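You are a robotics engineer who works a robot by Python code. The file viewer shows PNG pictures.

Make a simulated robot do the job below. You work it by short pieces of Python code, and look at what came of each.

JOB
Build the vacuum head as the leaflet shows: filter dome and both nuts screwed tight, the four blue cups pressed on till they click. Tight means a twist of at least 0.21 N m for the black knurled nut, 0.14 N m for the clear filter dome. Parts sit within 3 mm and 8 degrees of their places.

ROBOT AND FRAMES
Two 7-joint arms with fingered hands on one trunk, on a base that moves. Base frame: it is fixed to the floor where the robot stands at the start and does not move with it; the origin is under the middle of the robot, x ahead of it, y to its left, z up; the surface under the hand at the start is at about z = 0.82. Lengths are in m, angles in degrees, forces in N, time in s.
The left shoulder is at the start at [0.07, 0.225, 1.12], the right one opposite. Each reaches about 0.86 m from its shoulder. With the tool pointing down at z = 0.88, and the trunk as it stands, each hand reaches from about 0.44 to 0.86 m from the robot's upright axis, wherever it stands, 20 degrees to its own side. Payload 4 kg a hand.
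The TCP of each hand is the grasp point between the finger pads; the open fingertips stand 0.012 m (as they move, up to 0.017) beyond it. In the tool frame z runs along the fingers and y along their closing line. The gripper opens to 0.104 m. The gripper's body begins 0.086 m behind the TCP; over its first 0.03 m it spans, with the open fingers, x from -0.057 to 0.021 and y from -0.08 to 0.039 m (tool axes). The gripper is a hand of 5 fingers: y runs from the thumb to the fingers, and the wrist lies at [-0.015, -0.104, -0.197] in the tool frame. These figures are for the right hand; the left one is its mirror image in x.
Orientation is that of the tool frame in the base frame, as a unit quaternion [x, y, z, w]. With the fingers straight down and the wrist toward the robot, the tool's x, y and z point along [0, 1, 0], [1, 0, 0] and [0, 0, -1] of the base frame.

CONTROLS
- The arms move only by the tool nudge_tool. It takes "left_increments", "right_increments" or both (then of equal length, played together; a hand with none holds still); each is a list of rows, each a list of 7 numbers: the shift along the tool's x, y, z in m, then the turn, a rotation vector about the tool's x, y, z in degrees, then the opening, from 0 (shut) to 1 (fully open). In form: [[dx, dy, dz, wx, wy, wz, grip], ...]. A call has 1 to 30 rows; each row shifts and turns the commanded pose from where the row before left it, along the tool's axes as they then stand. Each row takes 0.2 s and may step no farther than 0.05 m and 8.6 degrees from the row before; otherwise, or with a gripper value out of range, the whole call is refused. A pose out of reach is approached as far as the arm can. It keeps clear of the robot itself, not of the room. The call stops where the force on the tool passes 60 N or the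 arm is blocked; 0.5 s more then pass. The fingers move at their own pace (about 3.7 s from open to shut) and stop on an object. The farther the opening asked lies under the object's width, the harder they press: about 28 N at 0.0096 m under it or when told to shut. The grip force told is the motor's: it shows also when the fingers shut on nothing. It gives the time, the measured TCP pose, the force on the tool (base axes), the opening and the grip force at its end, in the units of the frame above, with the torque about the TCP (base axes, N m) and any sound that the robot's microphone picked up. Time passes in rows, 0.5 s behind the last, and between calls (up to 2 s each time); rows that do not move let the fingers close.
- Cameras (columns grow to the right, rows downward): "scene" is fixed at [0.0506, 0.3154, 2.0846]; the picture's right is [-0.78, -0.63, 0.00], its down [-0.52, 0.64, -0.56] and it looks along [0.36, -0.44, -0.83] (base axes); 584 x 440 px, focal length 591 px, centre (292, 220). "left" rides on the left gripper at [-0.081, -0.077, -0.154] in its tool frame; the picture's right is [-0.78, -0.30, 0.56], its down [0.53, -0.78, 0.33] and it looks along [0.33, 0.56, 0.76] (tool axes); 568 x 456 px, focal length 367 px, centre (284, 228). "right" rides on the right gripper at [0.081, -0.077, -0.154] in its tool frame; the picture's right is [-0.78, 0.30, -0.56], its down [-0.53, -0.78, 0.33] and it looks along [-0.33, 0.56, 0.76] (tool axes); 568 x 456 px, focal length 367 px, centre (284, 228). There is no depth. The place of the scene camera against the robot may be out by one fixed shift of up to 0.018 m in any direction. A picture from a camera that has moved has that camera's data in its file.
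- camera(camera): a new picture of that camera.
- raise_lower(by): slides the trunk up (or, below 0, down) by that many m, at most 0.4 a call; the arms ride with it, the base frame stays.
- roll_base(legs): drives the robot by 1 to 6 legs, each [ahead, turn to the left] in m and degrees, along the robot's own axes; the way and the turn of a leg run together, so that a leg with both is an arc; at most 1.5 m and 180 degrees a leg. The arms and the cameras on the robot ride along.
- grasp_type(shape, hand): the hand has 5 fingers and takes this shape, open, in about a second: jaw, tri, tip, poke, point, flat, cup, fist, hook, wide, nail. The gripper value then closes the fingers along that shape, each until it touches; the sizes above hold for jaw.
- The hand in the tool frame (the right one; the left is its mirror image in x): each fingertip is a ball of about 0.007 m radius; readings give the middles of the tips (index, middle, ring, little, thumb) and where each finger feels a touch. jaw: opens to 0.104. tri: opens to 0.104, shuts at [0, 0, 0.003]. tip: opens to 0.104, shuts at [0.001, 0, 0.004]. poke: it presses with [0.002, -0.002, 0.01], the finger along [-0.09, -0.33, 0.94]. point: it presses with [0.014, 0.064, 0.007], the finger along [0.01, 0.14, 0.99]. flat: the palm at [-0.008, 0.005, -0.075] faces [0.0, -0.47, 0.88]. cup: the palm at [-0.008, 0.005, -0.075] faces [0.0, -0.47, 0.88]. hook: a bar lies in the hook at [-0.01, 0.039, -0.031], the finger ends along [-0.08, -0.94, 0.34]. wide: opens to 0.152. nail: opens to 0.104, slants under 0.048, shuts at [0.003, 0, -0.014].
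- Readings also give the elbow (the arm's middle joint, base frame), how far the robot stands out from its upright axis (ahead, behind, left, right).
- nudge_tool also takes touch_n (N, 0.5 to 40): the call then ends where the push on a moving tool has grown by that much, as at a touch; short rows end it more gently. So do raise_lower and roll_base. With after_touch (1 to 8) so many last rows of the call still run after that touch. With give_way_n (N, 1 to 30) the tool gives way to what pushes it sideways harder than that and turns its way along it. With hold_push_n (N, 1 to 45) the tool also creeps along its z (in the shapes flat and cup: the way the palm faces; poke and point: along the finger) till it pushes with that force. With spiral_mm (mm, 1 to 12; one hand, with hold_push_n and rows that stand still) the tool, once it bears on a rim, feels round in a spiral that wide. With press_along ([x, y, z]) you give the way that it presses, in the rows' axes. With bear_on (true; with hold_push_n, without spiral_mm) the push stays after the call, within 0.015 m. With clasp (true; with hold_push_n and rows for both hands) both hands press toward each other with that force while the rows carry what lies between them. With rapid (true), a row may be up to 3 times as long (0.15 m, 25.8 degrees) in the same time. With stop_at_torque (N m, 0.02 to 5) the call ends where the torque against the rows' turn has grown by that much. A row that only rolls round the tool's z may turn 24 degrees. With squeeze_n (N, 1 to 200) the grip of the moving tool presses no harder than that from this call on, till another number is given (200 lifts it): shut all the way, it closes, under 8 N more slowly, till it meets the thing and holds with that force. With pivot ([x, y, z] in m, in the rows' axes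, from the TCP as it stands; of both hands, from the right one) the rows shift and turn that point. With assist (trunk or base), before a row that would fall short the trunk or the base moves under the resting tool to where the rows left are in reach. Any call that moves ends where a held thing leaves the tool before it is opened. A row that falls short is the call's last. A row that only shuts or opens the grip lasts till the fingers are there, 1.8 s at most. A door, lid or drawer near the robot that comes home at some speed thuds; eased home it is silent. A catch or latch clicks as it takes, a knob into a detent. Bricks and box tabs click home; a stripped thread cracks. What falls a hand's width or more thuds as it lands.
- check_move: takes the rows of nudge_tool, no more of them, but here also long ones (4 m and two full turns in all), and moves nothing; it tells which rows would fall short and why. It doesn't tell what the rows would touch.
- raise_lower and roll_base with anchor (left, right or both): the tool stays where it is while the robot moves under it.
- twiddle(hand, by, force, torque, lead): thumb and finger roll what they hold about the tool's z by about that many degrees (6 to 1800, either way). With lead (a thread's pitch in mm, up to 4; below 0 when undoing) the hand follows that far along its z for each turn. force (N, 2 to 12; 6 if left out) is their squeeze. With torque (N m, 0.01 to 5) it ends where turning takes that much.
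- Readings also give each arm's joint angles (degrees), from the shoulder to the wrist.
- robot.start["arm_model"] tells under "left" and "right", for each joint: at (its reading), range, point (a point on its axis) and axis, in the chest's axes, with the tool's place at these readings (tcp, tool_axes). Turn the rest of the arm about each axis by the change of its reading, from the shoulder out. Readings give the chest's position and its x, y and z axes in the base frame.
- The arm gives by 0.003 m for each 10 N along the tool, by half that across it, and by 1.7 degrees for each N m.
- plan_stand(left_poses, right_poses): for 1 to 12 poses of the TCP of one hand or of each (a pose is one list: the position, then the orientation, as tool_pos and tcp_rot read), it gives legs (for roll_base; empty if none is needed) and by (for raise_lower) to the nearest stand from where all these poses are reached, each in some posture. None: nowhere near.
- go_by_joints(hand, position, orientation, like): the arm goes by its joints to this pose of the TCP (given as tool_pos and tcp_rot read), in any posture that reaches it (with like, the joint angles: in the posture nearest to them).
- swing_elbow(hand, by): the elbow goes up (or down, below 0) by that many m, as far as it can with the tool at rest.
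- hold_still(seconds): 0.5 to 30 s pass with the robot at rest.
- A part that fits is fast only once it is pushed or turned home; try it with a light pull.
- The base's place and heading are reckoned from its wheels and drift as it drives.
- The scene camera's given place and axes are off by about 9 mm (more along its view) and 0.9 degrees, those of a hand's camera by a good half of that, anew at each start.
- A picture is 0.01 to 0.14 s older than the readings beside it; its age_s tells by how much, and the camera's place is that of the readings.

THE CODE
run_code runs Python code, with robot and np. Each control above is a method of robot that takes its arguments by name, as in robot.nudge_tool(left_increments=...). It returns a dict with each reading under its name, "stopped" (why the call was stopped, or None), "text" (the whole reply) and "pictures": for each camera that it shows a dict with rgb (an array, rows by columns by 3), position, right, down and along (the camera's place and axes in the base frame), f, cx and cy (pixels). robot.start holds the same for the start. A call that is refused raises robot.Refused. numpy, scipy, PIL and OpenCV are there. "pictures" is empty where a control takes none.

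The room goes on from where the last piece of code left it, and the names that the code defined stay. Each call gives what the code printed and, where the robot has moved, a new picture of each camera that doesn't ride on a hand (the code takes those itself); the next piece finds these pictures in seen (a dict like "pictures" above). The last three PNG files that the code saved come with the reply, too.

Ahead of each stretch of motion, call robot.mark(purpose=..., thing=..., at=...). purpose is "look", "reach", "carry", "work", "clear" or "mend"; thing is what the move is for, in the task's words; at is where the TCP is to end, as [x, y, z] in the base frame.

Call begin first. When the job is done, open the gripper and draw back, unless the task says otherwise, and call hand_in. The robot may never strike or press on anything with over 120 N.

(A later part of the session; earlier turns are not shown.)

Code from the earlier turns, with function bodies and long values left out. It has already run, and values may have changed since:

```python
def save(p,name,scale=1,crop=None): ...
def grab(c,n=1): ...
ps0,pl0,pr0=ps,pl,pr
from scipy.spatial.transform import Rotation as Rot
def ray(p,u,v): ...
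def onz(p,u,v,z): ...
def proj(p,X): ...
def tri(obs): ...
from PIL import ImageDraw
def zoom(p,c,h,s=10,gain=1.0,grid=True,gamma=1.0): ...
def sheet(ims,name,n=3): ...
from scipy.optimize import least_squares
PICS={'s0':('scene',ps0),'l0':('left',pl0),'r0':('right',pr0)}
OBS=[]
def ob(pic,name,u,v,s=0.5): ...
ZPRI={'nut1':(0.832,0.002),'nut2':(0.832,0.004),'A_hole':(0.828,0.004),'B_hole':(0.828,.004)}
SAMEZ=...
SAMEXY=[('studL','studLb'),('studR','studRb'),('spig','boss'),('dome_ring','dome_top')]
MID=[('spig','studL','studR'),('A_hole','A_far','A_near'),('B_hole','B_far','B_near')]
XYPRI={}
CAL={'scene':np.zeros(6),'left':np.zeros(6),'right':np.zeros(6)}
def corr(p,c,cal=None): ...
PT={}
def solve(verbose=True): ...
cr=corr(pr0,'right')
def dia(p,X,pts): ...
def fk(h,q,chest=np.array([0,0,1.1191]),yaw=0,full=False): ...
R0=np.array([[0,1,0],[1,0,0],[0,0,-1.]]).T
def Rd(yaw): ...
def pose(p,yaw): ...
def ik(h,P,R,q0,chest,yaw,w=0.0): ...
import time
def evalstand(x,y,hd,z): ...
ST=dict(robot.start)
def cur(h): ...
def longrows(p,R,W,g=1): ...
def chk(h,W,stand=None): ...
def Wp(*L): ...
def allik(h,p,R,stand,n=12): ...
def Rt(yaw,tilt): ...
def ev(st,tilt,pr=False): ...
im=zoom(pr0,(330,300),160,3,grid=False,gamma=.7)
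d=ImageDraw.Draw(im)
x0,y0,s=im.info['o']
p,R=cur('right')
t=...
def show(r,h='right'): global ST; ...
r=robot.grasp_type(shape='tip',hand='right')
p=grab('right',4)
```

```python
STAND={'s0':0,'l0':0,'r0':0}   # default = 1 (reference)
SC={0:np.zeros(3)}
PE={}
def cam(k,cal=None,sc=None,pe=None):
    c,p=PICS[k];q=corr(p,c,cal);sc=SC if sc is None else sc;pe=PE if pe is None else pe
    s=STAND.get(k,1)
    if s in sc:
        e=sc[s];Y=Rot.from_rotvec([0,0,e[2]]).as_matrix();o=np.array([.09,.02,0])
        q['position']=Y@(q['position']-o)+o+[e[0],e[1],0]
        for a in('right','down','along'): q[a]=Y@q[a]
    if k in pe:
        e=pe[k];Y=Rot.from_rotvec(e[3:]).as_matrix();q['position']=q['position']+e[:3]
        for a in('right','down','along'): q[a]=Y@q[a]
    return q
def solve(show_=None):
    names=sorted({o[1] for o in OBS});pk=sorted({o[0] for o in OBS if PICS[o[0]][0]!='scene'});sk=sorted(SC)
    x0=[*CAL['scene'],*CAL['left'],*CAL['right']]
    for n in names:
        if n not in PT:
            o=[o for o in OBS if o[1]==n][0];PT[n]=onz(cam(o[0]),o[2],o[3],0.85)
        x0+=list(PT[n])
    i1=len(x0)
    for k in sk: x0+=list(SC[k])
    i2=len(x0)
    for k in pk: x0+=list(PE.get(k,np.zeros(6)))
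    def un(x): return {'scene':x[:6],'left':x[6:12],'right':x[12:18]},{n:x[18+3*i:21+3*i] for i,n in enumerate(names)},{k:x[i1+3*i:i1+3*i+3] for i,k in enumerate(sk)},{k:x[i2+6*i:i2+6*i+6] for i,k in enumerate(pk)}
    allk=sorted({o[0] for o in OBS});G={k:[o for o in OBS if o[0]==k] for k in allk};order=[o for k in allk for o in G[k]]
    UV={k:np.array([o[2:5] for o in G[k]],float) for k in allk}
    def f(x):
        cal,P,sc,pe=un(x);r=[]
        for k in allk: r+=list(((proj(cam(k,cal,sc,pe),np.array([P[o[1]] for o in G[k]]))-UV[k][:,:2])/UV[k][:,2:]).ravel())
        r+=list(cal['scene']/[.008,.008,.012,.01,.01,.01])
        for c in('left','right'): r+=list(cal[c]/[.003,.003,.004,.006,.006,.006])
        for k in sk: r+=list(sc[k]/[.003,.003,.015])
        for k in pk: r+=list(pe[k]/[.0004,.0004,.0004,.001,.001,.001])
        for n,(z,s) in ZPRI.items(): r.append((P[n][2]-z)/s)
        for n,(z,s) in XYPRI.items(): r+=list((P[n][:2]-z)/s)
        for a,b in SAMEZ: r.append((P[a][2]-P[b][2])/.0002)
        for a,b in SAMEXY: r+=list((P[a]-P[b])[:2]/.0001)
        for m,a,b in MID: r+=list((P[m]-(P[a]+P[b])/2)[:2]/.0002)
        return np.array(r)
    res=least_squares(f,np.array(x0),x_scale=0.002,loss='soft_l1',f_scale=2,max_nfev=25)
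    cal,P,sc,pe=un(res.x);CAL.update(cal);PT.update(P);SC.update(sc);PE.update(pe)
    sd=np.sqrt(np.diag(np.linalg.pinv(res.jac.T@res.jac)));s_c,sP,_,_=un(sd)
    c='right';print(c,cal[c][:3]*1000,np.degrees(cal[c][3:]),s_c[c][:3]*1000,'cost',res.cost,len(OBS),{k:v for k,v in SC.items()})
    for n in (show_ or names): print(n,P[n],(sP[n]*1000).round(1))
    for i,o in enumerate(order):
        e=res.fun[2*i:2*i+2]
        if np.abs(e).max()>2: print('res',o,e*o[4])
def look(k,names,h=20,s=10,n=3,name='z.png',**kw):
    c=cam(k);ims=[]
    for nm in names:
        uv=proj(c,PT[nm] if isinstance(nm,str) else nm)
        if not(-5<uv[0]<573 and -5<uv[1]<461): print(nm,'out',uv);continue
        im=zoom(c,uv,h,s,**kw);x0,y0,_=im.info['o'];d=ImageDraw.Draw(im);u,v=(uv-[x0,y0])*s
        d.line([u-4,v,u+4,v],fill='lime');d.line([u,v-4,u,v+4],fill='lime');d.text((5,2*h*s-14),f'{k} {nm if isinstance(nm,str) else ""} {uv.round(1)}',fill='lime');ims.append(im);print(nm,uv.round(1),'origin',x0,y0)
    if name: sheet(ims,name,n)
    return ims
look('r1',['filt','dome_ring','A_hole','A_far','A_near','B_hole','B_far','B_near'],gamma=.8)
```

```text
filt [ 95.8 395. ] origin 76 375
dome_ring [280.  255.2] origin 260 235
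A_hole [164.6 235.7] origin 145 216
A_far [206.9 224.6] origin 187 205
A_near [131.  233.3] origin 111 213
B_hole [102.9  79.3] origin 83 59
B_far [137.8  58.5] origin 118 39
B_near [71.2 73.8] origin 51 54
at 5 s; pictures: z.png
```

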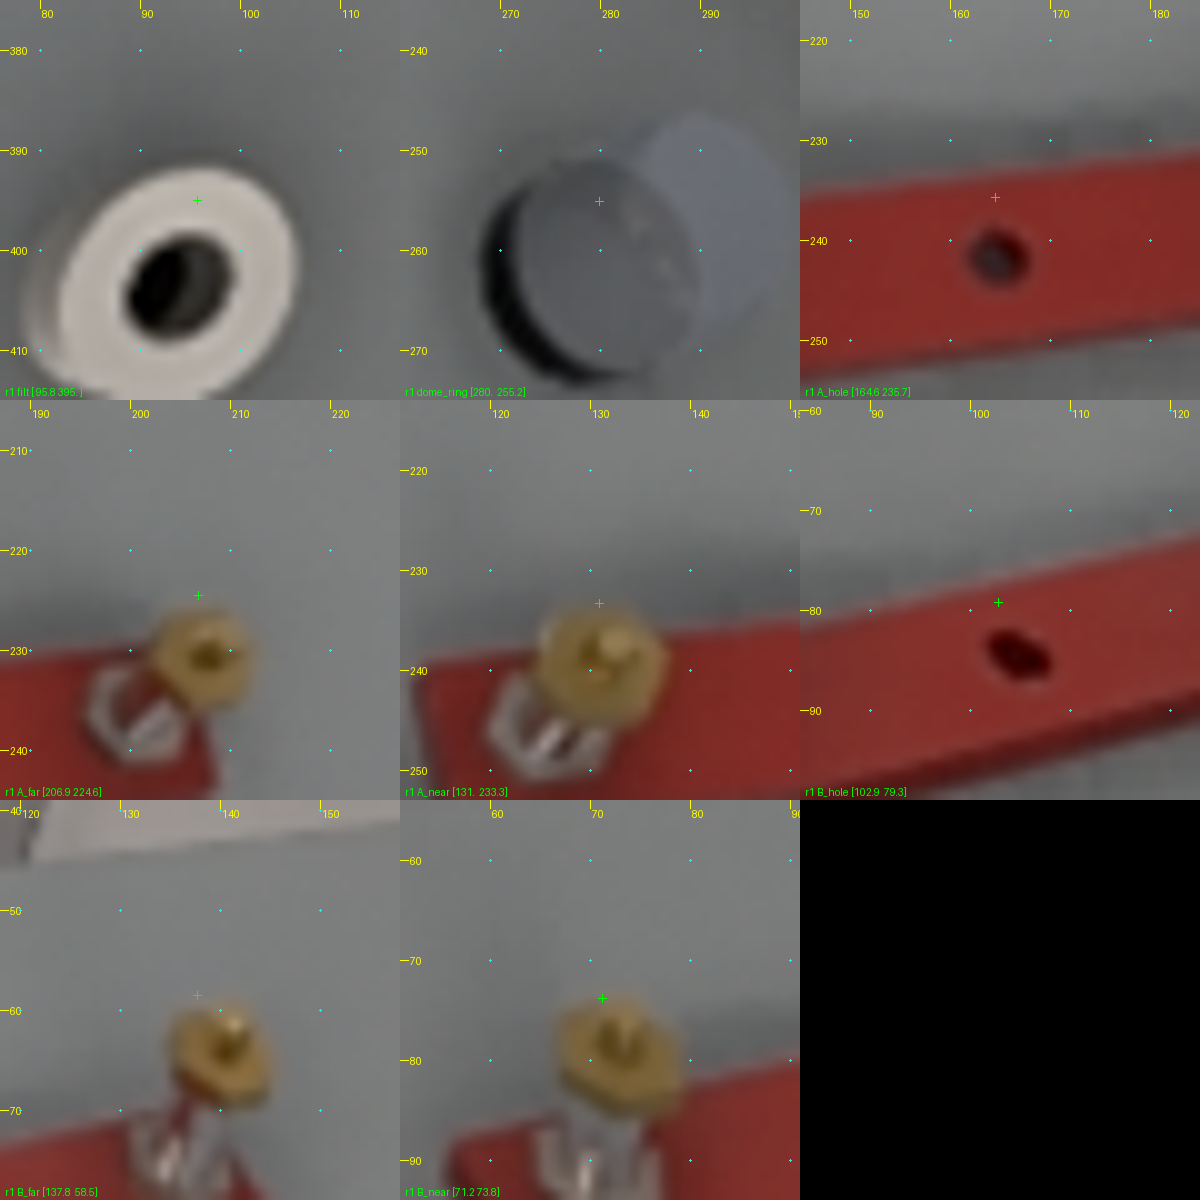

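```python
for a in [('filt',93.8,403.7),('dome_ring',280.7,261.5),('dome_top',291,256.5,1),('A_hole',164.9,241.7),('A_far',207.6,230.5),('A_near',131.2,239.2),('B_hole',104.9,84.4),('B_far',140.2,64.3),('B_near',72.9,79.4)]: ob('r1',*a)
solve()
CMD={h:cur(h) for h in('left','right')};GR={'left':1.0,'right':1.0}
from scipy.spatial.transform import Slerp
from scipy.ndimage import uniform_filter1d
def mkrows(h,W,g=None,step=0.04,rstep=7.5,blend=0.03,ease=True):
    p0,Rc=CMD[h];Ps=[p0]+[np.array(w[0],float) for w in W];Rs=[Rc]
    for w in W: Rs.append(Rs[-1] if w[1] is None else (Rd(w[1]) if np.isscalar(w[1]) else w[1]))
    c=[0]
    for i in range(len(W)): c.append(c[-1]+max(np.linalg.norm(Ps[i+1]-Ps[i])/step,np.degrees(Rot.from_matrix(Rs[i].T@Rs[i+1]).magnitude())/rstep,1e-4))
    c=np.array(c);N=600;s=np.linspace(0,c[-1],N);PP=np.stack([np.interp(s,c,np.array(Ps)[:,k]) for k in range(3)],1)
    if len(W)>1 and blend>0:
        w=min(N-2,max(1,int(blend/step/c[-1]*N)));ext=np.r_[2*PP[0]-PP[w:0:-1],PP,2*PP[-1]-PP[-2:-w-2:-1]];PP=uniform_filter1d(ext,2*w+1,axis=0)[w:-w]
    sl=Slerp(c,Rot.from_matrix(Rs))
    n=max(1,int(np.ceil(c[-1]-1e-6)));v=np.ones(n)
    if ease and n>=2:
        v=np.r_[.5,np.ones(n-1),.5] if n<4 else np.r_[.35,.7,np.ones(n-2),.65,.3]
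    ss=np.minimum(np.cumsum(v)/v.sum()*c[-1],c[-1]);g=GR[h] if g is None else g
    poses=[(np.array([np.interp(x,s,PP[:,k]) for k in range(3)]),sl(x).as_matrix()) for x in ss]
    return longrows(p0,Rc,poses,float(g)),poses
def brief(r,h='right'):
    ST.update({k:v for k,v in r.items() if k!='pictures'})
    e=Rot.from_matrix(cur(h)[1]@R0.T).as_euler('zyx',degrees=True)
    print('t',r['time_s'],'STOP' if r['stopped'] else '',r['stopped'] or '','pos',r[h+'_tool_pos'],'d_cmd mm',((np.array(r[h+'_tool_pos'])-CMD[h][0])*1000).round(1),'ypr',e.round(2),'F',r[h+'_force'],'T',r[h+'_wrist_torque'],'w',r[h+'_width'],'gf',r[h+'_grasp_force'])
    print('   q',r[h+'_joint angles'],'elbow',r[h+'_elbow'],'chest z',r['chest position'][2],'tips',r[h+'_fingertips'][0],r[h+'_fingertips'][1],r[h+'_fingertips'][4])
    for k in r:
        if k not in robot.start and not k.startswith('left_' if h=='right' else 'right_'): print('   >',k,':',r[k])
def sync(h='right'): CMD[h]=cur(h)
def mv(W,g=None,h='right',step=0.04,rstep=7.5,blend=0.03,ease=True,still=0,**kw):
    rows,poses=mkrows(h,W,g,step,rstep,blend,ease)
    rows+=[[0,0,0,0,0,0,rows[-1][6]]]*still
    t=robot.check_move(**{h+'_increments':rows})['text']
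    if not t.startswith('every row'): raise Exception(t)
    r=robot.nudge_tool(**{h+'_increments':rows},**kw)
    CMD[h]=poses[-1];GR[h]=rows[-1][6];brief(r,h)
    if r['stopped'] or 'hold_push_n' in kw: sync(h)
    return r
def stay(n=2,g=None,h='right',**kw):
    g=GR[h] if g is None else g
    r=robot.nudge_tool(**{h+'_increments':[[0,0,0,0,0,0,float(g)]]*n},**kw);GR[h]=g;brief(r,h)
    if r['stopped'] or 'hold_push_n' in kw: sync(h)
    return r
TP={}
def snap(k,sv=True):
    p=grab('right',4);PICS[k]=('right',p);TP[k]=cur('right')
    if sv: save(p,'r.png',2)
    return p
f=PT['filt']
robot.mark(purpose='reach',thing='filter',at=[f[0],f[1],0.845])
r=mv([([f[0],f[1],0.90],30)],g=0.5);snap('r2');look('r2',['filt'],h=50,s=8)
```

```text
right [-0.8209  2.2529  3.5476] [-0.0217  0.0865 -0.0206] [2.469  2.5854 2.685 ] cost 5.708262434994933 49 {0: array([-0.0025, -0.0001, -0.0102])}
A_far [ 0.7785 -0.1676  0.8579] [3.5 3.  2.1]
A_hole [ 0.7324 -0.143   0.828 ] [3.3 2.9 2.2]
A_near [ 0.6863 -0.1184  0.8579] [3.1 2.8 2.1]
B_far [0.8702 0.0907 0.8579] [3.9 3.3 2.1]
B_hole [0.8181 0.0941 0.828 ] [3.6 3.1 2.2]
B_near [0.7659 0.0974 0.8579] [3.4 3.1 2.1]
boss [ 0.4785 -0.3773  0.9163] [3.5 3.1 3.5]
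cup_fl [ 0.4403 -0.6139  0.8637] [ 6.7 12.7 16. ]
cup_fr [ 0.4314 -0.6836  0.8637] [ 6.8 13.7 16. ]
cup_nl [ 0.3709 -0.6052  0.8637] [ 6.1 12.6 16. ]
cup_nr [ 0.3627 -0.6757  0.8637] [ 5.6 13.1 16. ]
dome_ring [ 0.8662 -0.2814  0.8292] [4.2 3.5 3.2]
dome_top [ 0.8662 -0.2814  0.8597] [4.2 3.5 3.2]
filt [ 0.5452 -0.2379  0.8491] [3.1 2.8 2.6]
nut1 [ 0.4317 -0.2192  0.8327] [3.4 3.2 1.6]
nut2 [ 0.4475 -0.0514  0.8327] [3.  2.7 1.6]
spig [ 0.4785 -0.3773  0.9375] [3.5 3.1 3.3]
studL [ 0.4876 -0.3023  0.9368] [3.4 2.9 3.2]
studLb [ 0.4876 -0.3023  0.9094] [3.4 2.9 3.7]
studR [ 0.4692 -0.4524  0.9368] [3.8 3.5 3.2]
studRb [ 0.4692 -0.4524  0.9094] [3.8 3.5 3.7]
t 7.7   pos [0.5456, -0.2351, 0.8971] d_cmd mm [ 0.4  2.8 -2.9] ypr [30.16 -0.06  0.1 ] F [0.2, -0.4, 0.1] T [0.02, -0.04, 0.01] w 0.0518 gf 0.1
   q [49.0, 120.3, -69.0, 138.9, 75.5, -29.9, 24.7] elbow [0.2422, -0.4825, 1.2232] chest z 1.1204 tips [-0.0005, 0.0323, 0.0048] [-0.0071, -0.0043, -0.0469] [-0.0003, -0.0343, 0.0024]
   > right joints allow a turn about the tool's z of : [10.0, 0.0]
filt [239.2 315. ] origin 189 265
at 8 s; pictures: scene, r.png, z.png
```

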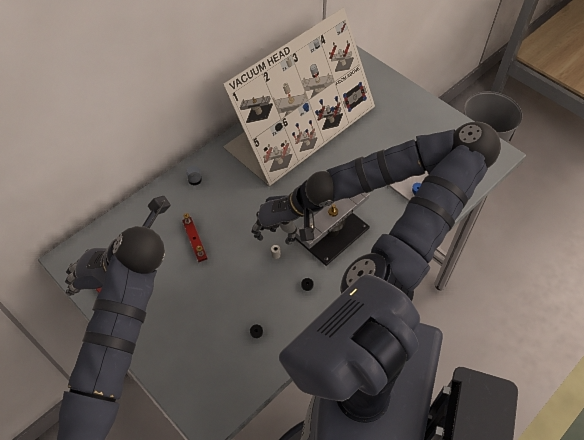

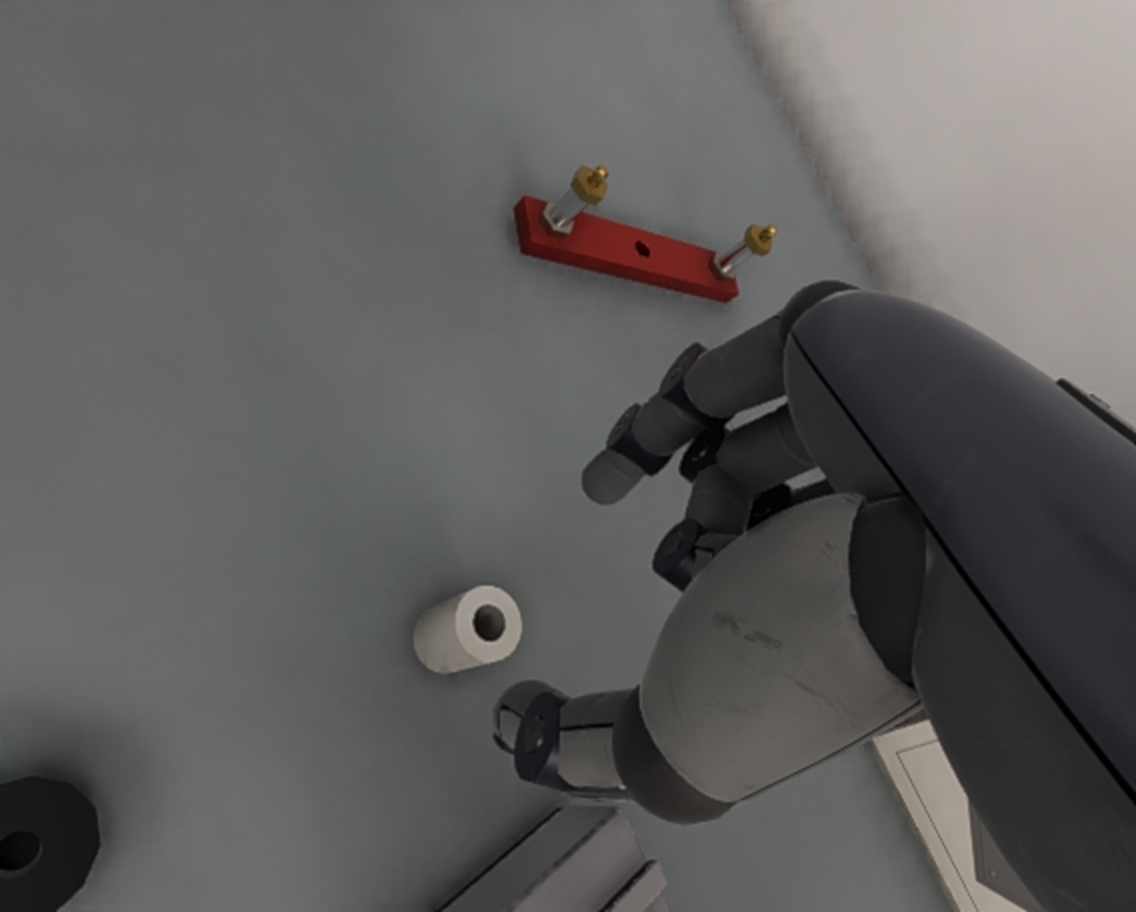

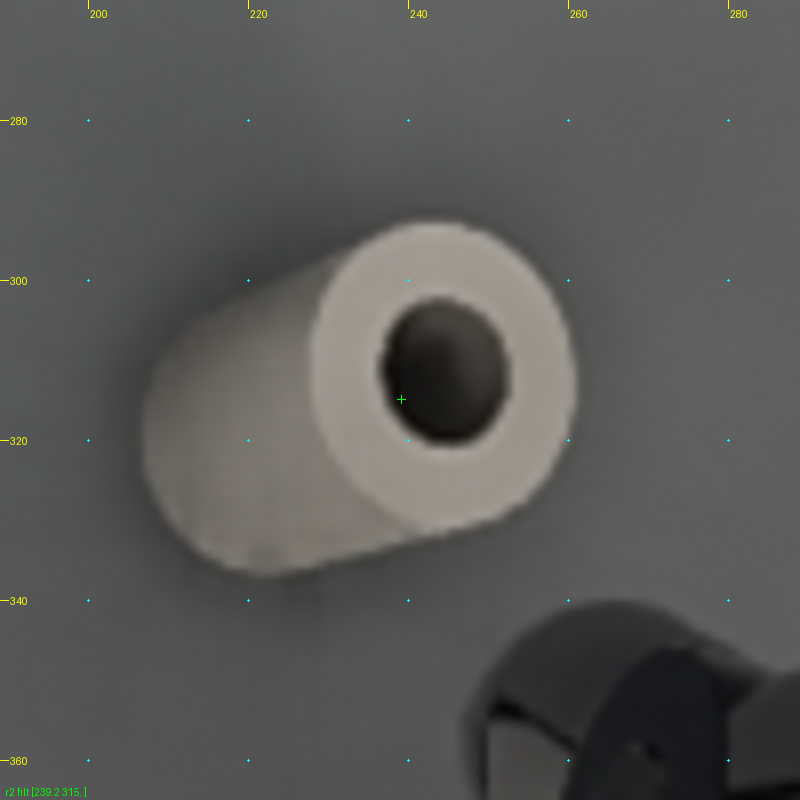

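```python
print({k:v for k,v in PICS['r2'][1].items() if k!='rgb'})
def toolfrompic(p):
    M=np.array([p['right'],p['down'],p['along']]).T;U,_,Vt=np.linalg.svd(M);M=U@Vt
    R=M@CM.T;return np.array(p['position'])-R@CP,R
for k,(pp,RR) in {'r0':(np.array(robot.start['right_tool_pos']),Rot.from_quat(robot.start['right_tcp_rot']).as_matrix()),'r2':TP['r2']}.items():
    p=PICS[k][1];print(RR.T@(p['position']-pp),RR.T@np.array([p['right'],p['down'],p['along']]).T)
ob('r2','filt',244.7,311.5)
look('r2',['A_hole','A_far','A_near','nut1'],gamma=.6,n=4,h=20,s=7)
for uv in [(91,180),(57.4,210),(218.6,323),(237.6,288.4)]: print(onz(cam('r0'),*uv,.909))
p=grab('scene',3);zoom(p,(290,220),50,10).save('s.png')
```

```text
{'position': array([ 0.4399, -0.204 ,  1.0522]), 'right': array([ 0.6462, -0.5226,  0.5562]), 'down': array([-0.4022, -0.8525, -0.3338]), 'along': array([ 0.6486, -0.008 , -0.7611]), 'f': 367.4, 'cx': 284.0, 'cy': 228.0, 'age_s': 0.017}
[ 0.0809 -0.0765 -0.1535] [[-0.7761 -0.5354 -0.3331]
 [ 0.2955 -0.7755  0.5579]
 [-0.557   0.3346  0.7601]]
[ 0.0801 -0.0755 -0.1552] [[-0.7759 -0.5354 -0.3335]
 [ 0.2972 -0.7766  0.5555]
 [-0.5565  0.3319  0.7617]]
A_hole [317.7 127.8] origin 298 108
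A_far [376.9 122.2] origin 357 102
A_near [292.2  95.3] origin 272 75
nut1 [  7.8 430.7] origin -12 411
[ 0.5156 -0.2771  0.909 ]
[ 0.467  -0.2706  0.909 ]
[ 0.4412 -0.4793  0.909 ]
[ 0.491  -0.4848  0.909 ]
at 8 s; pictures: z.png, s.png
```

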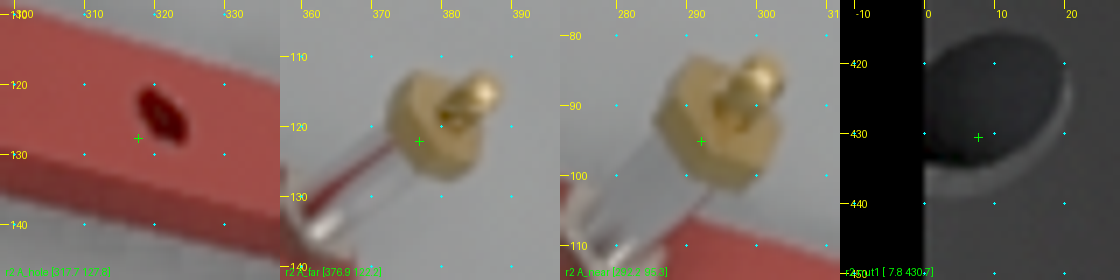

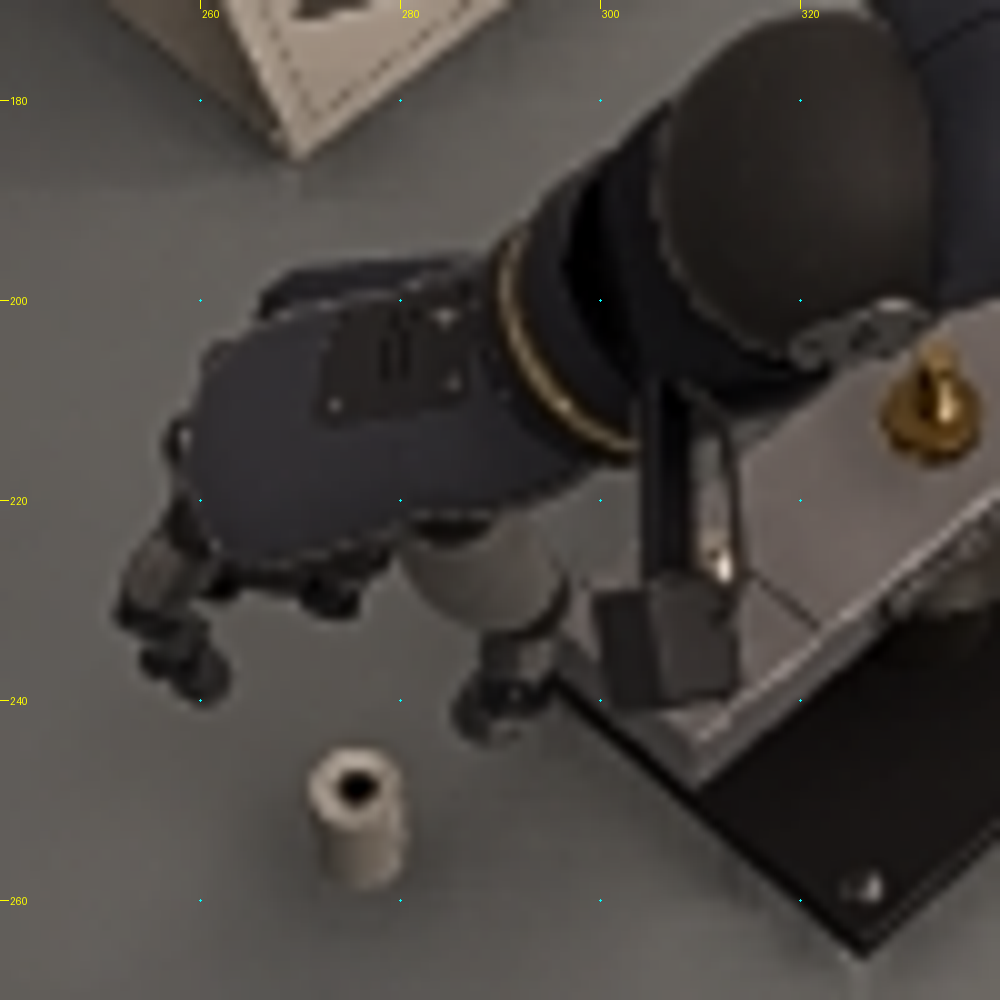

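```python
pp=np.array(robot.start['right_tool_pos']);RR=Rot.from_quat(robot.start['right_tcp_rot']).as_matrix()
CP=RR.T@(pr0['position']-pp);CM=RR.T@np.array([pr0['right'],pr0['down'],pr0['along']]).T;U,_,Vt=np.linalg.svd(CM);CM=U@Vt
def ypr(R): return Rot.from_matrix(R@R0.T).as_euler('zyx',degrees=True).round(2)
for k in('r1','r2'):
    a=toolfrompic(PICS[k][1]);print(k,a[0],ypr(a[1]))
old=PICS['r2'][1]
for i in range(3):
    r=robot.camera(camera='right');p=r['pictures']['right'];a=toolfrompic(p);print(a[0],ypr(a[1]),p['age_s'],list(r.keys()))
def fitcirc(k,X,rad,z=None,rng_=4,arc=None,ch=None,pol=0,draw=None,fixr=False):
    """fit a horizontal circle (edge) near X; returns centre pixel, centre 3D, radius"""
    from scipy.ndimage import map_coordinates,gaussian_filter1d
    c=cam(k);X=np.array(X,float);img=c['rgb'].astype(float);g=img.mean(2) if ch is None else img@np.array(ch,float)
    th=np.radians(np.arange(0,360,5) if arc is None else np.arange(arc[0],arc[1],4))
    for it in range(4):
        D=np.c_[np.cos(th),np.sin(th),0*th];uv=proj(c,X+rad*D);T=proj(c,X+rad*np.c_[np.cos(th+.01),np.sin(th+.01),0*th])-uv
        N=np.c_[T[:,1],-T[:,0]];N/=np.linalg.norm(N,axis=1)[:,None];N*=np.sign(((uv-proj(c,X))*N).sum(1))[:,None]
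        w=rng_ if it<2 else min(rng_,2);t=np.arange(-w,w+.01,.1);S=uv[:,None]+t[None,:,None]*N[:,None]
        v=map_coordinates(g,[S[...,1]-.5,S[...,0]-.5],order=3,mode='nearest');dv=gaussian_filter1d(v,3,axis=1,order=1);dv=np.abs(dv) if pol==0 else dv*pol
        j=dv.argmax(1);st=dv.max(1);E=uv+t[j][:,None]*N;ok=(st>.25*np.median(st))&(j>1)&(j<len(t)-2)&(E[:,0]>1)&(E[:,0]<567)&(E[:,1]>1)&(E[:,1]<455)
        Q=np.array([onz(c,*e,X[2])[:2] for e in E[ok]])
        s=least_squares(lambda x:(np.linalg.norm(Q-x[:2],axis=1)-(rad if fixr else x[2]))*1000,[*X[:2],rad],loss='cauchy',f_scale=.25,x_scale=.001)
        X[:2]=s.x[:2];rad=rad if fixr else s.x[2]
    if draw is not None:
        h=int(np.abs(uv-proj(c,X)).max()+12);sc=max(2,400//(2*h));im=zoom(c,proj(c,X),h,sc,gamma=.7);x0,y0,_=im.info['o'];d=ImageDraw.Draw(im)
        for u,v in (E[ok]-[x0,y0])*sc: d.ellipse([u-1,v-1,u+1,v+1],fill='red')
        tt=np.linspace(0,6.283,90)
        for u,v in (proj(c,X+rad*np.c_[np.cos(tt),np.sin(tt),0*tt])-[x0,y0])*sc: d.point([u,v],fill='lime')
        draw.append(im)
    return proj(c,X),X,rad,np.median(np.abs(s.fun))
def grab(c,n=1):
    P=[robot.camera(camera=c)['pictures'][c] for i in range(n+1)][1:]
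    P=[q for q in P if np.linalg.norm(np.array(q['position'])-P[-1]['position'])<2e-4]
    p=dict(P[-1]); p['rgb']=np.mean([q['rgb'].astype(float) for q in P],0).round().astype(np.uint8)
    return p
def snap(k,sv=True):
    p=grab('right',4);PICS[k]=('right',p);TP[k]=toolfrompic(p);PE.pop(k,None)
    print(k,'tool',TP[k][0],ypr(TP[k][1]),'d_cmd',((TP[k][0]-CMD['right'][0])*1000).round(1))
    if sv: save(p,'r.png',2)
    return p
snap('r2b',False);D=[]
for k in('r2','r2b'):
    X=onz(cam(k),244.7,311.5,.85);print(fitcirc(k,X,.011,draw=D),fitcirc(k,X,.005,draw=D))
sheet(D,'z.png',4)
```

```text
r1 [ 0.6075 -0.2205  1.1674] [21.3   0.28 -0.  ]
r2 [ 0.5465 -0.2355  0.8985] [30.15  0.09 -0.01]
[ 0.5465 -0.2355  0.8985] [30.15  0.09 -0.01] 0.017 ['stopped', 'text', 'taken', 'pictures']
[ 0.5465 -0.2355  0.8985] [30.15  0.09 -0.01] 0.017 ['stopped', 'text', 'taken', 'pictures']
[ 0.5465 -0.2355  0.8985] [30.15  0.09 -0.01] 0.017 ['stopped', 'text', 'taken', 'pictures']
r2b tool [ 0.5465 -0.2355  0.8985] [30.15  0.09 -0.01] d_cmd [ 1.3  2.3 -1.5]
(array([244.7043, 311.5442]), array([ 0.549 , -0.2381,  0.85  ]), np.float64(0.011330748183281756), np.float64(0.06320618795810276)) (array([244.7492, 311.4554]), array([ 0.5491, -0.2381,  0.85  ]), np.float64(0.005467696092086808), np.float64(0.06123742942645144))
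(array([244.7111, 311.5429]), array([ 0.549 , -0.2381,  0.85  ]), np.float64(0.011325841011869488), np.float64(0.06396443354174994)) (array([244.7482, 311.4531]), array([ 0.5491, -0.2381,  0.85  ]), np.float64(0.005467759408378184), np.float64(0.06333722645946978))
at 8 s; pictures: z.png
```

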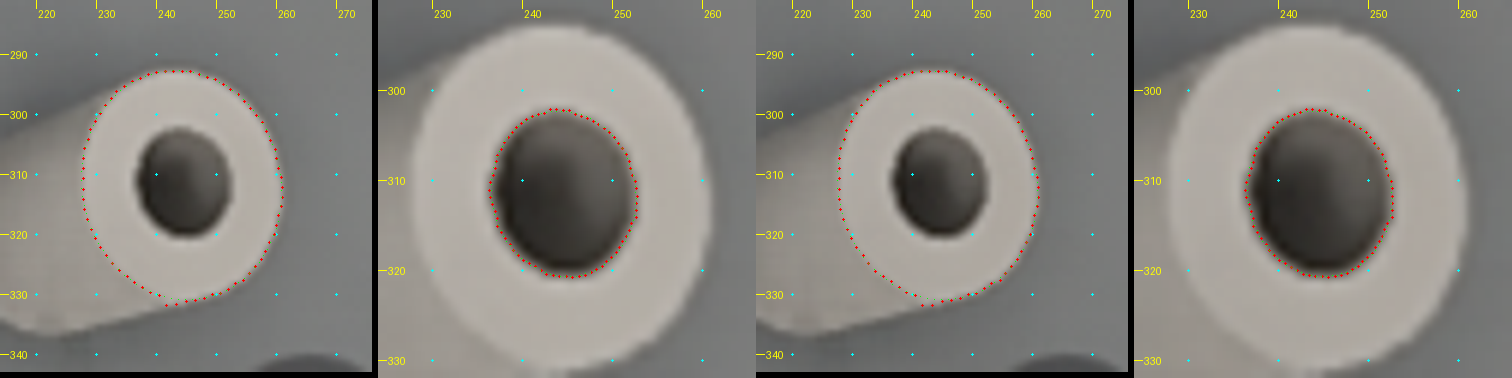

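```python
RAW={}
def fuse(k,p,tp):
    RAW[k]=(p,tp);pt,Rt_=tp;Rp=toolfrompic(p)[1]
    R=Rt_@Rot.from_rotvec(0.25*Rot.from_matrix(Rt_.T@Rp).as_rotvec()).as_matrix()
    p2=np.array(p['position'])-R@CP;print(k,'pic-reading mm',((p2-pt)*1000).round(1),'deg',np.degrees(Rot.from_matrix(Rt_.T@Rp).as_rotvec()).round(2))
    P=(pt+p2)/2;q=dict(p);q['position']=P+R@CP;q['right'],q['down'],q['along']=(R@CM).T
    PICS[k]=('right',q);TP[k]=(P,R);PE.pop(k,None)
fuse('r0',pr0,(pp,RR));fuse('r1',PICS['r1'][1],(np.array([0.607,-0.2218,1.1686]),Rd(21.35)));fuse('r2',PICS['r2b'][1],cur('right'))
def snap(k,sv=True):
    p=grab('right',4);fuse(k,p,cur('right'))
    if sv: save(p,'r.png',2)
    return p
for a in [('A_hole',321,124.6),('A_far',381,119.2),('A_near',296.3,90.8),('nut1',8.7,425.8,1)]: ob('r2',*a)
ZPRI={'A_hole':(0.828,0.004)}
solve()
f=PT['filt']
for dz in (0,.06,.1):
  for yw in (10,20,30):
    print(dz,yw,chk('right',Wp([f[0],f[1],.848-dz,yw])).split('\n')[0][:100])
```

```text
r0 pic-reading mm [0. 0. 0.] deg [ 0. -0. -0.]
r1 pic-reading mm [ 1.1  1.4 -0.8] deg [0.26 0.1  0.05]
r2 pic-reading mm [ 1.1 -0.2  1.6] deg [ 0.18 -0.02  0.01]
right [-2.0996  2.3222  4.0728] [ 0.0459 -0.0278  0.1106] [2.2912 2.4335 2.683 ] cost 6.450273589267847 54 {0: array([-0.0008,  0.0004, -0.0092])}
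A_far [ 0.7762 -0.1661  0.8624] [3.  2.7 2.7]
A_hole [ 0.7306 -0.1416  0.8325] [2.9 2.6 2.7]
A_near [ 0.685  -0.1171  0.8624] [2.8 2.6 2.7]
B_far [0.8678 0.0903 0.8624] [3.4 3.1 2.7]
B_hole [0.816  0.0936 0.8325] [3.2 3.  2.7]
B_near [0.7642 0.0969 0.8624] [3.1 3.  2.7]
boss [ 0.4791 -0.374   0.9192] [3.1 2.7 3.8]
cup_fl [ 0.4419 -0.6097  0.8649] [ 6.3 12.7 16.1]
cup_fr [ 0.433  -0.6788  0.8649] [ 6.3 13.7 16.1]
cup_nl [ 0.3729 -0.6011  0.8649] [ 5.5 12.6 16.1]
cup_nr [ 0.3648 -0.6705  0.8649] [ 4.9 13.1 16.1]
dome_ring [ 0.8632 -0.2787  0.8336] [3.5 2.9 3.5]
dome_top [ 0.8632 -0.2787  0.8638] [3.5 2.9 3.5]
filt [ 0.5452 -0.2357  0.8532] [2.8 2.4 3.1]
nut1 [ 0.4321 -0.2157  0.8389] [2.5 2.4 3.4]
nut2 [ 0.4481 -0.0508  0.8389] [2.6 2.5 3.4]
spig [ 0.4791 -0.374   0.9403] [3.1 2.7 3.7]
studL [ 0.4883 -0.2997  0.9395] [3.  2.5 3.6]
studLb [ 0.4883 -0.2997  0.9123] [3.  2.5 3.9]
studR [ 0.4699 -0.4484  0.9395] [3.3 2.9 3.6]
studRb [ 0.4699 -0.4484  0.9123] [3.3 2.9 3.9]
0 10 every row is in reach
0 20 every row is in reach
0 30 every row is in reach
0.06 10 every row is in reach
0.06 20 every row is in reach
0.06 30 every row is in reach
0.1 10 every row is in reach
0.1 20 every row is in reach
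0.1 30 every row is in reach
at 8 s; pictures: scene
```

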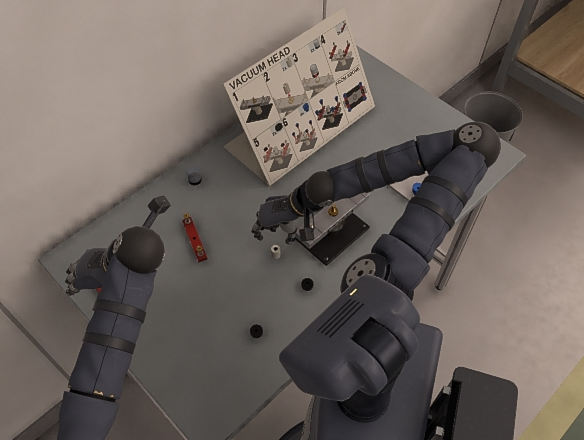

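```python
def tipsview(k,tips=None,h=30,s=8):
    c=cam(k,pe={});P,R=TP[k];ims=[]
    for t in [(tips or ST['right_fingertips'])[i] for i in(0,4)]:
        X=P+R@np.array(t);uv=proj(c,X);im=zoom(c,uv,h,s,gamma=.6);x0,y0,_=im.info['o'];d=ImageDraw.Draw(im)
        u,v=(uv-[x0,y0])*s;r=0.007*367.4/((X-c['position'])@c['along'])*s;d.ellipse([u-r,v-r,u+r,v+r],outline='lime');d.point([u,v],fill='red');ims.append(im);print(t,uv,r/s)
    return ims
sheet(tipsview('r2')+tipsview('r1',[[0.0007, 0.0575, 0.0022],0,0,0,[0.0002, -0.059, 0.0021]]),'z.png',2)
```

```text
[-0.0005, 0.0323, 0.0048] [300.8408 245.9472] 12.602799116027715
[-0.0003, -0.0343, 0.0024] [263.8085 363.1954] 15.587872062109032
[0.0007, 0.0575, 0.0022] [313.4298 209.1114] 11.91962941787801
[0.0002, -0.059, 0.0021] [243.6585 421.6922] 17.054243972755888
at 8 s; pictures: z.png
```

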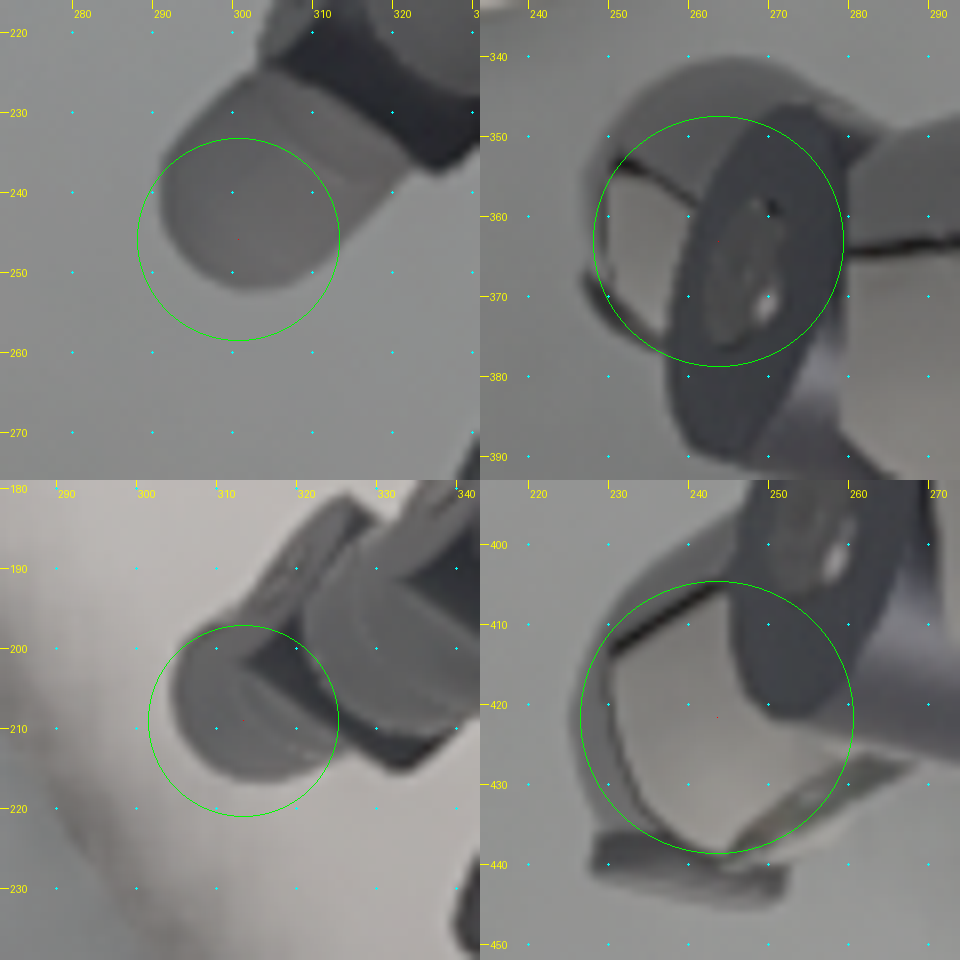

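```python
TOOLOBS=[([-0.0005,0.0323,0.0048],303.2,240.2,1.2),([-0.0003,-0.0343,0.0024],265,358.3,2),([0.0007,0.0575,0.0022],315.5,205.3,1.2),([0.0002,-0.059,0.0021],245,420,3)]
def tcam(cal=None): return corr({'position':CP,'right':CM[:,0],'down':CM[:,1],'along':CM[:,2],'f':367.4,'cx':284,'cy':228},'right',cal)
def solve(show_=None):
    names=sorted({o[1] for o in OBS});pk=sorted({o[0] for o in OBS if PICS[o[0]][0]!='scene'});sk=sorted(SC)
    x0=[*CAL['scene'],*CAL['left'],*CAL['right']]
    for n in names:
        if n not in PT:
            o=[o for o in OBS if o[1]==n][0];PT[n]=onz(cam(o[0]),o[2],o[3],0.85)
        x0+=list(PT[n])
    i1=len(x0)
    for k in sk: x0+=list(SC[k])
    i2=len(x0)
    for k in pk: x0+=list(PE.get(k,np.zeros(6)))
    def un(x): return {'scene':x[:6],'left':x[6:12],'right':x[12:18]},{n:x[18+3*i:21+3*i] for i,n in enumerate(names)},{k:x[i1+3*i:i1+3*i+3] for i,k in enumerate(sk)},{k:x[i2+6*i:i2+6*i+6] for i,k in enumerate(pk)}
    allk=sorted({o[0] for o in OBS});G={k:[o for o in OBS if o[0]==k] for k in allk};order=[o for k in allk for o in G[k]]
    UV={k:np.array([o[2:5] for o in G[k]],float) for k in allk}
    def f(x):
        cal,P,sc,pe=un(x);r=[]
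        for k in allk: r+=list(((proj(cam(k,cal,sc,pe),np.array([P[o[1]] for o in G[k]]))-UV[k][:,:2])/UV[k][:,2:]).ravel())
        tc=tcam(cal)
        for X,u,v,s in TOOLOBS: r+=list((proj(tc,X)-[u,v])/s)
        r+=list(cal['scene']/[.008,.008,.012,.01,.01,.01])
        for c in('left','right'): r+=list(cal[c]/[.003,.003,.005,.006,.006,.006])
        for k in sk: r+=list(sc[k]/[.005,.005,.015])
        for k in pk: r+=list(pe[k]/[.0005,.0005,.0005,.0015,.0015,.0015])
        for n,(z,s) in ZPRI.items(): r.append((P[n][2]-z)/s)
        for n,(z,s) in XYPRI.items(): r+=list((P[n][:2]-z)/s)
        for a,b in SAMEZ: r.append((P[a][2]-P[b][2])/.0002)
        for a,b in SAMEXY: r+=list((P[a]-P[b])[:2]/.0001)
        for m,a,b in MID: r+=list((P[m]-(P[a]+P[b])/2)[:2]/.0002)
        return np.array(r)
    res=least_squares(f,np.array(x0),x_scale=0.002,loss='soft_l1',f_scale=2,max_nfev=15)
    cal,P,sc,pe=un(res.x);CAL.update(cal);PT.update(P);SC.update(sc);PE.update(pe)
    sd=np.sqrt(np.diag(np.linalg.pinv(res.jac.T@res.jac)));s_c,sP,_,_=un(sd)
    c='right';print(c,cal[c][:3]*1000,np.degrees(cal[c][3:]),s_c[c][:3]*1000,'cost',res.cost,len(OBS),{k:v for k,v in SC.items()})
    for n in (show_ or names): print(n,P[n],(sP[n]*1000).round(1))
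    for i,o in enumerate(order):
        e=res.fun[2*i:2*i+2]
        if np.abs(e).max()>2: print('res',o,e*o[4])
solve(['filt','spig','A_hole','studL'])
for uv in [(91,180),(57.4,210)]: print(onz(cam('r0'),*uv,PT['studLb'][2]))
print(CMD['right'][0],TP['r2'][0])
```

```text
right [-3.1324  4.9094  5.802 ] [ 0.0632 -0.0093  0.1065] [0.6824 0.9342 1.6593] cost 8.19631092966872 54 {0: array([-0.0004, -0.0001, -0.009 ])}
filt [ 0.5446 -0.2373  0.8505] [1.6 0.8 2.5]
spig [ 0.4785 -0.3757  0.9375] [2.  1.4 3.2]
A_hole [ 0.7301 -0.1432  0.8299] [1.8 1.1 1.9]
studL [ 0.4876 -0.3014  0.9368] [1.8 1.2 3. ]
[ 0.5153 -0.2764  0.9096]
[ 0.4671 -0.27    0.9096]
[ 0.5452 -0.2379  0.9   ] [ 0.5462 -0.2352  0.8979]
at 8 s; pictures: none, as the robot has not moved
```

```python
CMD['right']=TP['r2'];f=PT['filt']
r=mv([([f[0],f[1],0.868],16),([f[0],f[1],0.846],16)],g=0.4,step=0.005,blend=0.003,ease=False,touch_n=4);snap('r3')
D=[];print(fitcirc('r3',PT['filt'],.0113,draw=D,rng_=6),fitcirc('r3',PT['filt'],.0055,draw=D,rng_=6));sheet(D+tipsview('r3',h=25),'z.png',4)
```

```text
t 10.4   pos [0.5422, -0.2395, 0.8483] d_cmd mm [-2.4 -2.2  2.3] ypr [16.1  -0.07  0.09] F [1.3, -0.6, -0.6] T [0.0, -0.02, 0.03] w 0.0419 gf 0.1
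   q [55.8, 113.9, -84.3, 141.7, 41.5, -38.0, 60.4] elbow [0.2625, -0.4917, 1.1855] chest z 1.1204 tips [0.0003, 0.0281, 0.0032] [-0.0071, -0.0043, -0.0469] [0.0003, -0.0291, 0.0024]
   > right joints allow a turn about the tool's z of : [10.0, -20.0]
r3 pic-reading mm [-0.3  2.6  0.5] deg [ 0.07 -0.13  0.03]
(array([294.5956, 284.5227]), array([ 0.5449, -0.2376,  0.8505]), np.float64(0.011020371151969025), np.float64(0.05932153552599701)) (array([294.6924, 284.3873]), array([ 0.545 , -0.2376,  0.8505]), np.float64(0.005347152217581127), np.float64(0.0535378214557721))
[0.0003, 0.0281, 0.0032] [301.3007 246.0097] 12.955449030654549
[0.0003, -0.0291, 0.0024] [268.4271 347.15  ] 15.497877277855615
at 10 s; pictures: scene, r.png, z.png
```

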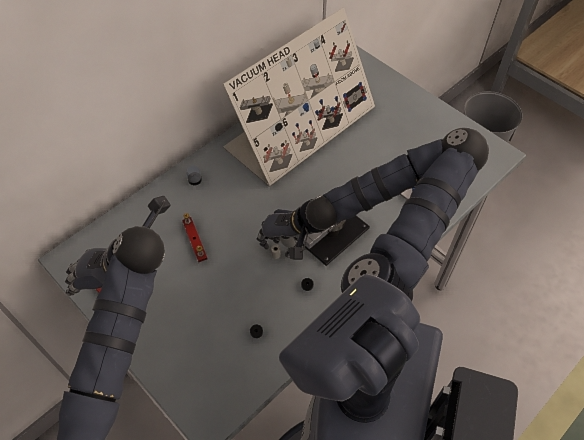

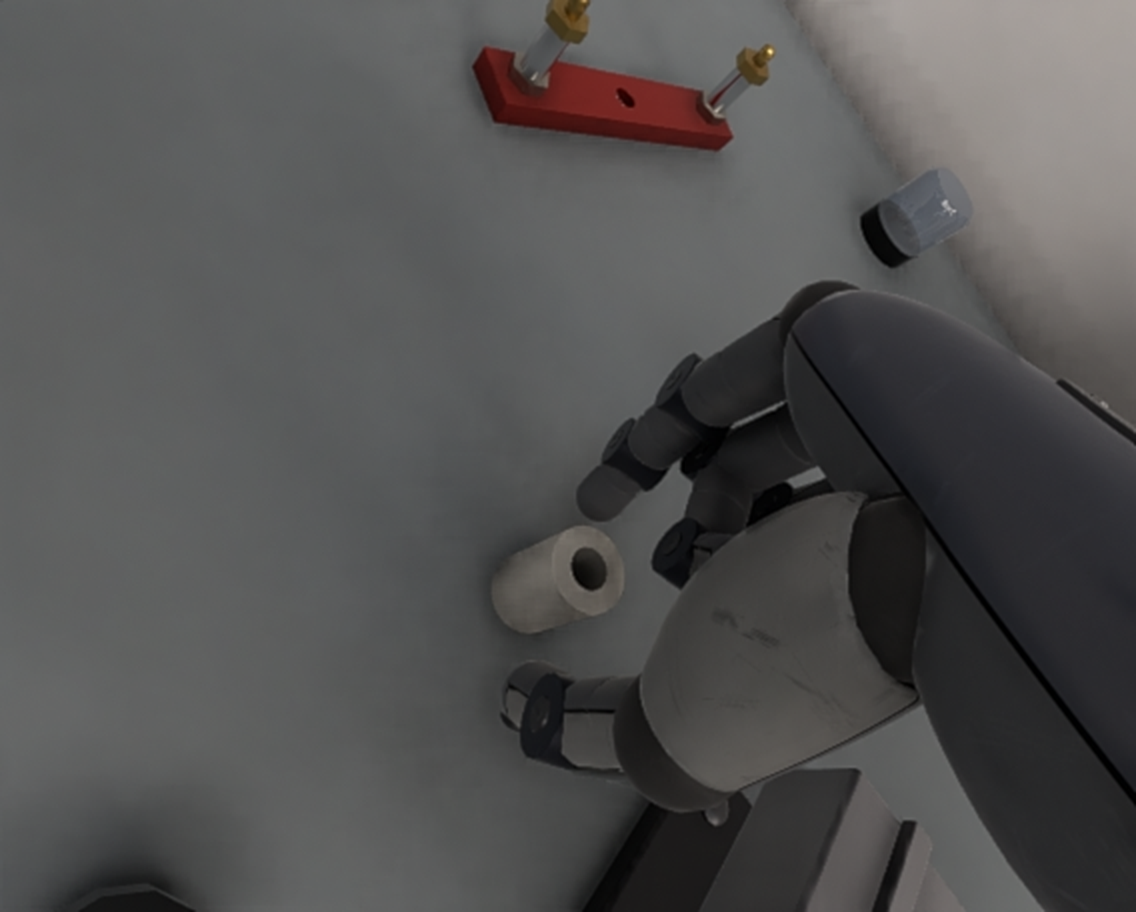

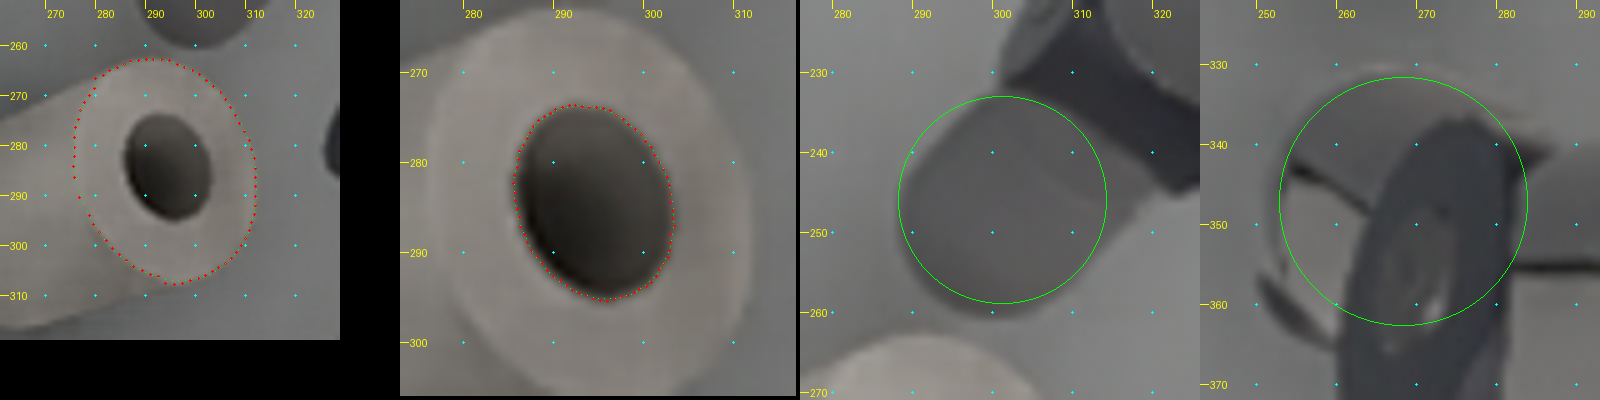

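```python
ob('r3','filt',294.65,284.45,.3)
TOOLOBS+=[([0.0003,0.0281,0.0032],300.5,248.7,1.2),([0.0003,-0.0291,0.0024],267.5,347.5,2)]
CMD['right']=(np.array([0.5436,-0.2400,0.8481])+[-0.0003,0.0012,-0.0005],CMD['right'][1])
def rel(d,**kw):
    p,R=CMD['right'];return mv([(p+R@np.array(d),None)],**kw)
def relw(d,**kw):
    p,R=CMD['right'];return mv([(p+np.array(d),None)],**kw)
r=rel([-0.0002,0.0025,0.002],g=0.0,still=4,squeeze_n=8);snap('r4')
print(r['text'])
D=[];print(fitcirc('r4',PT['filt'],.0054,draw=D,rng_=6));sheet(D+tipsview('r4',h=25)+look('r3',['A_hole','A_far','dome_ring'],name=None,gamma=.7),'z.png',3)
```

```text
t 11.8   pos [0.5451, -0.2376, 0.8456] d_cmd mm [-0.7  0.7  0. ] ypr [16.1  -0.05  0.25] F [0.4, -0.5, -0.2] T [-0.02, 0.02, -0.01] w 0.016 gf 7.6
   q [55.8, 113.3, -84.2, 141.1, 41.6, -38.1, 60.4] elbow [0.2647, -0.4933, 1.1851] chest z 1.1204 tips [0.0009, 0.014, 0.0036] [-0.0071, -0.0043, -0.0469] [0.0, -0.0173, 0.0036]
   > right_mean force : [0.04, -0.04, 0.28]
   > right_touch : [[0.0011, 0.0092, 0.0044], None, None, None, [0.0008, -0.0124, 0.0031]]
   > right joints allow a turn about the tool's z of : [10.0, -20.0]
r4 pic-reading mm [ 1.7  1.4 -0.3] deg [ 0.18 -0.21  0.08]
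time_s: 11.8
left_tool_pos: [0.6098, 0.1304, 1.1301]
left_tcp_rot: [0.564, 0.826, 0.0, 0.0]
left_force: [0.2, 0.2, -0.2]
left_mean force: [0.05, -0.14, -0.23]
left_wrist_torque: [0.01, -0.01, -0.02]
left_width: 0.1037
left_grasp_force: 0.1
left_shape: jaw
left_fingertips: [[-0.0056, 0.0583, 0.0025], [0.0109, 0.059, 0.0039], [0.0283, 0.0594, -0.0004], [0.0437, 0.0579, -0.0187], [0.0007, -0.0589, 0.0022]]
left_joint angles: [111.6, 3.9, -78.5, 84.4, -106.5, 98.6, -102.2]
left_elbow: [0.3585, 0.3661, 1.244]
right_tool_pos: [0.5451, -0.2376, 0.8456]
right_tcp_rot: [0.601, 0.799, 0.002, -0.001]
right_force: [0.4, -0.5, -0.2]
right_mean force: [0.04, -0.04, 0.28]
right_wrist_torque: [-0.02, 0.02, -0.01]
right_width: 0.016
right_grasp_force: 7.6
right_shape: tip
right_fingertips: [[0.0009, 0.014, 0.0036], [-0.0071, -0.0043, -0.0469], [-0.0244, -0.0069, -0.0571], [-0.0365, -0.0076, -0.062], [0.0, -0.0173, 0.0036]]
right_touch: [[0.0011, 0.0092, 0.0044], -, -, -, [0.0008, -0.0124, 0.0031]]
right_joint angles: [55.8, 113.3, -84.2, 141.1, 41.6, -38.1, 60.4]
right_elbow: [0.2647, -0.4933, 1.1851]
right joints allow a turn about the tool's z of: [10.0, -20.0]
trunk travel left (down, up): [-0.615, 0.325]
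robot x, y, heading: [0.0917, 0.0206, 21.3]
stands out: [0.599, 0.27, 0.308, 0.603]
chest position: [0.091, 0.0169, 1.1204]
chest axes: [[0.9312, 0.3645, -0.0001], [-0.3645, 0.9312, 0.0002], [0.0001, -0.0001, 1.0]]
(array([292.5996, 290.759 ]), array([ 0.5434, -0.2362,  0.8505]), np.float64(0.00531354277830539), np.float64(0.049827543373880734))
[0.0009, 0.014, 0.0036] [292.6894 267.4459] 13.48342988628068
[0.0, -0.0173, 0.0036] [275.5383 323.7525] 14.818823038540602
A_hole [312.4  49.6] origin 292 30
A_far [377.9  32.2] origin 358 12
dome_ring [449.2 114.7] origin 429 95
at 12 s; pictures: scene, r.png, z.png
```

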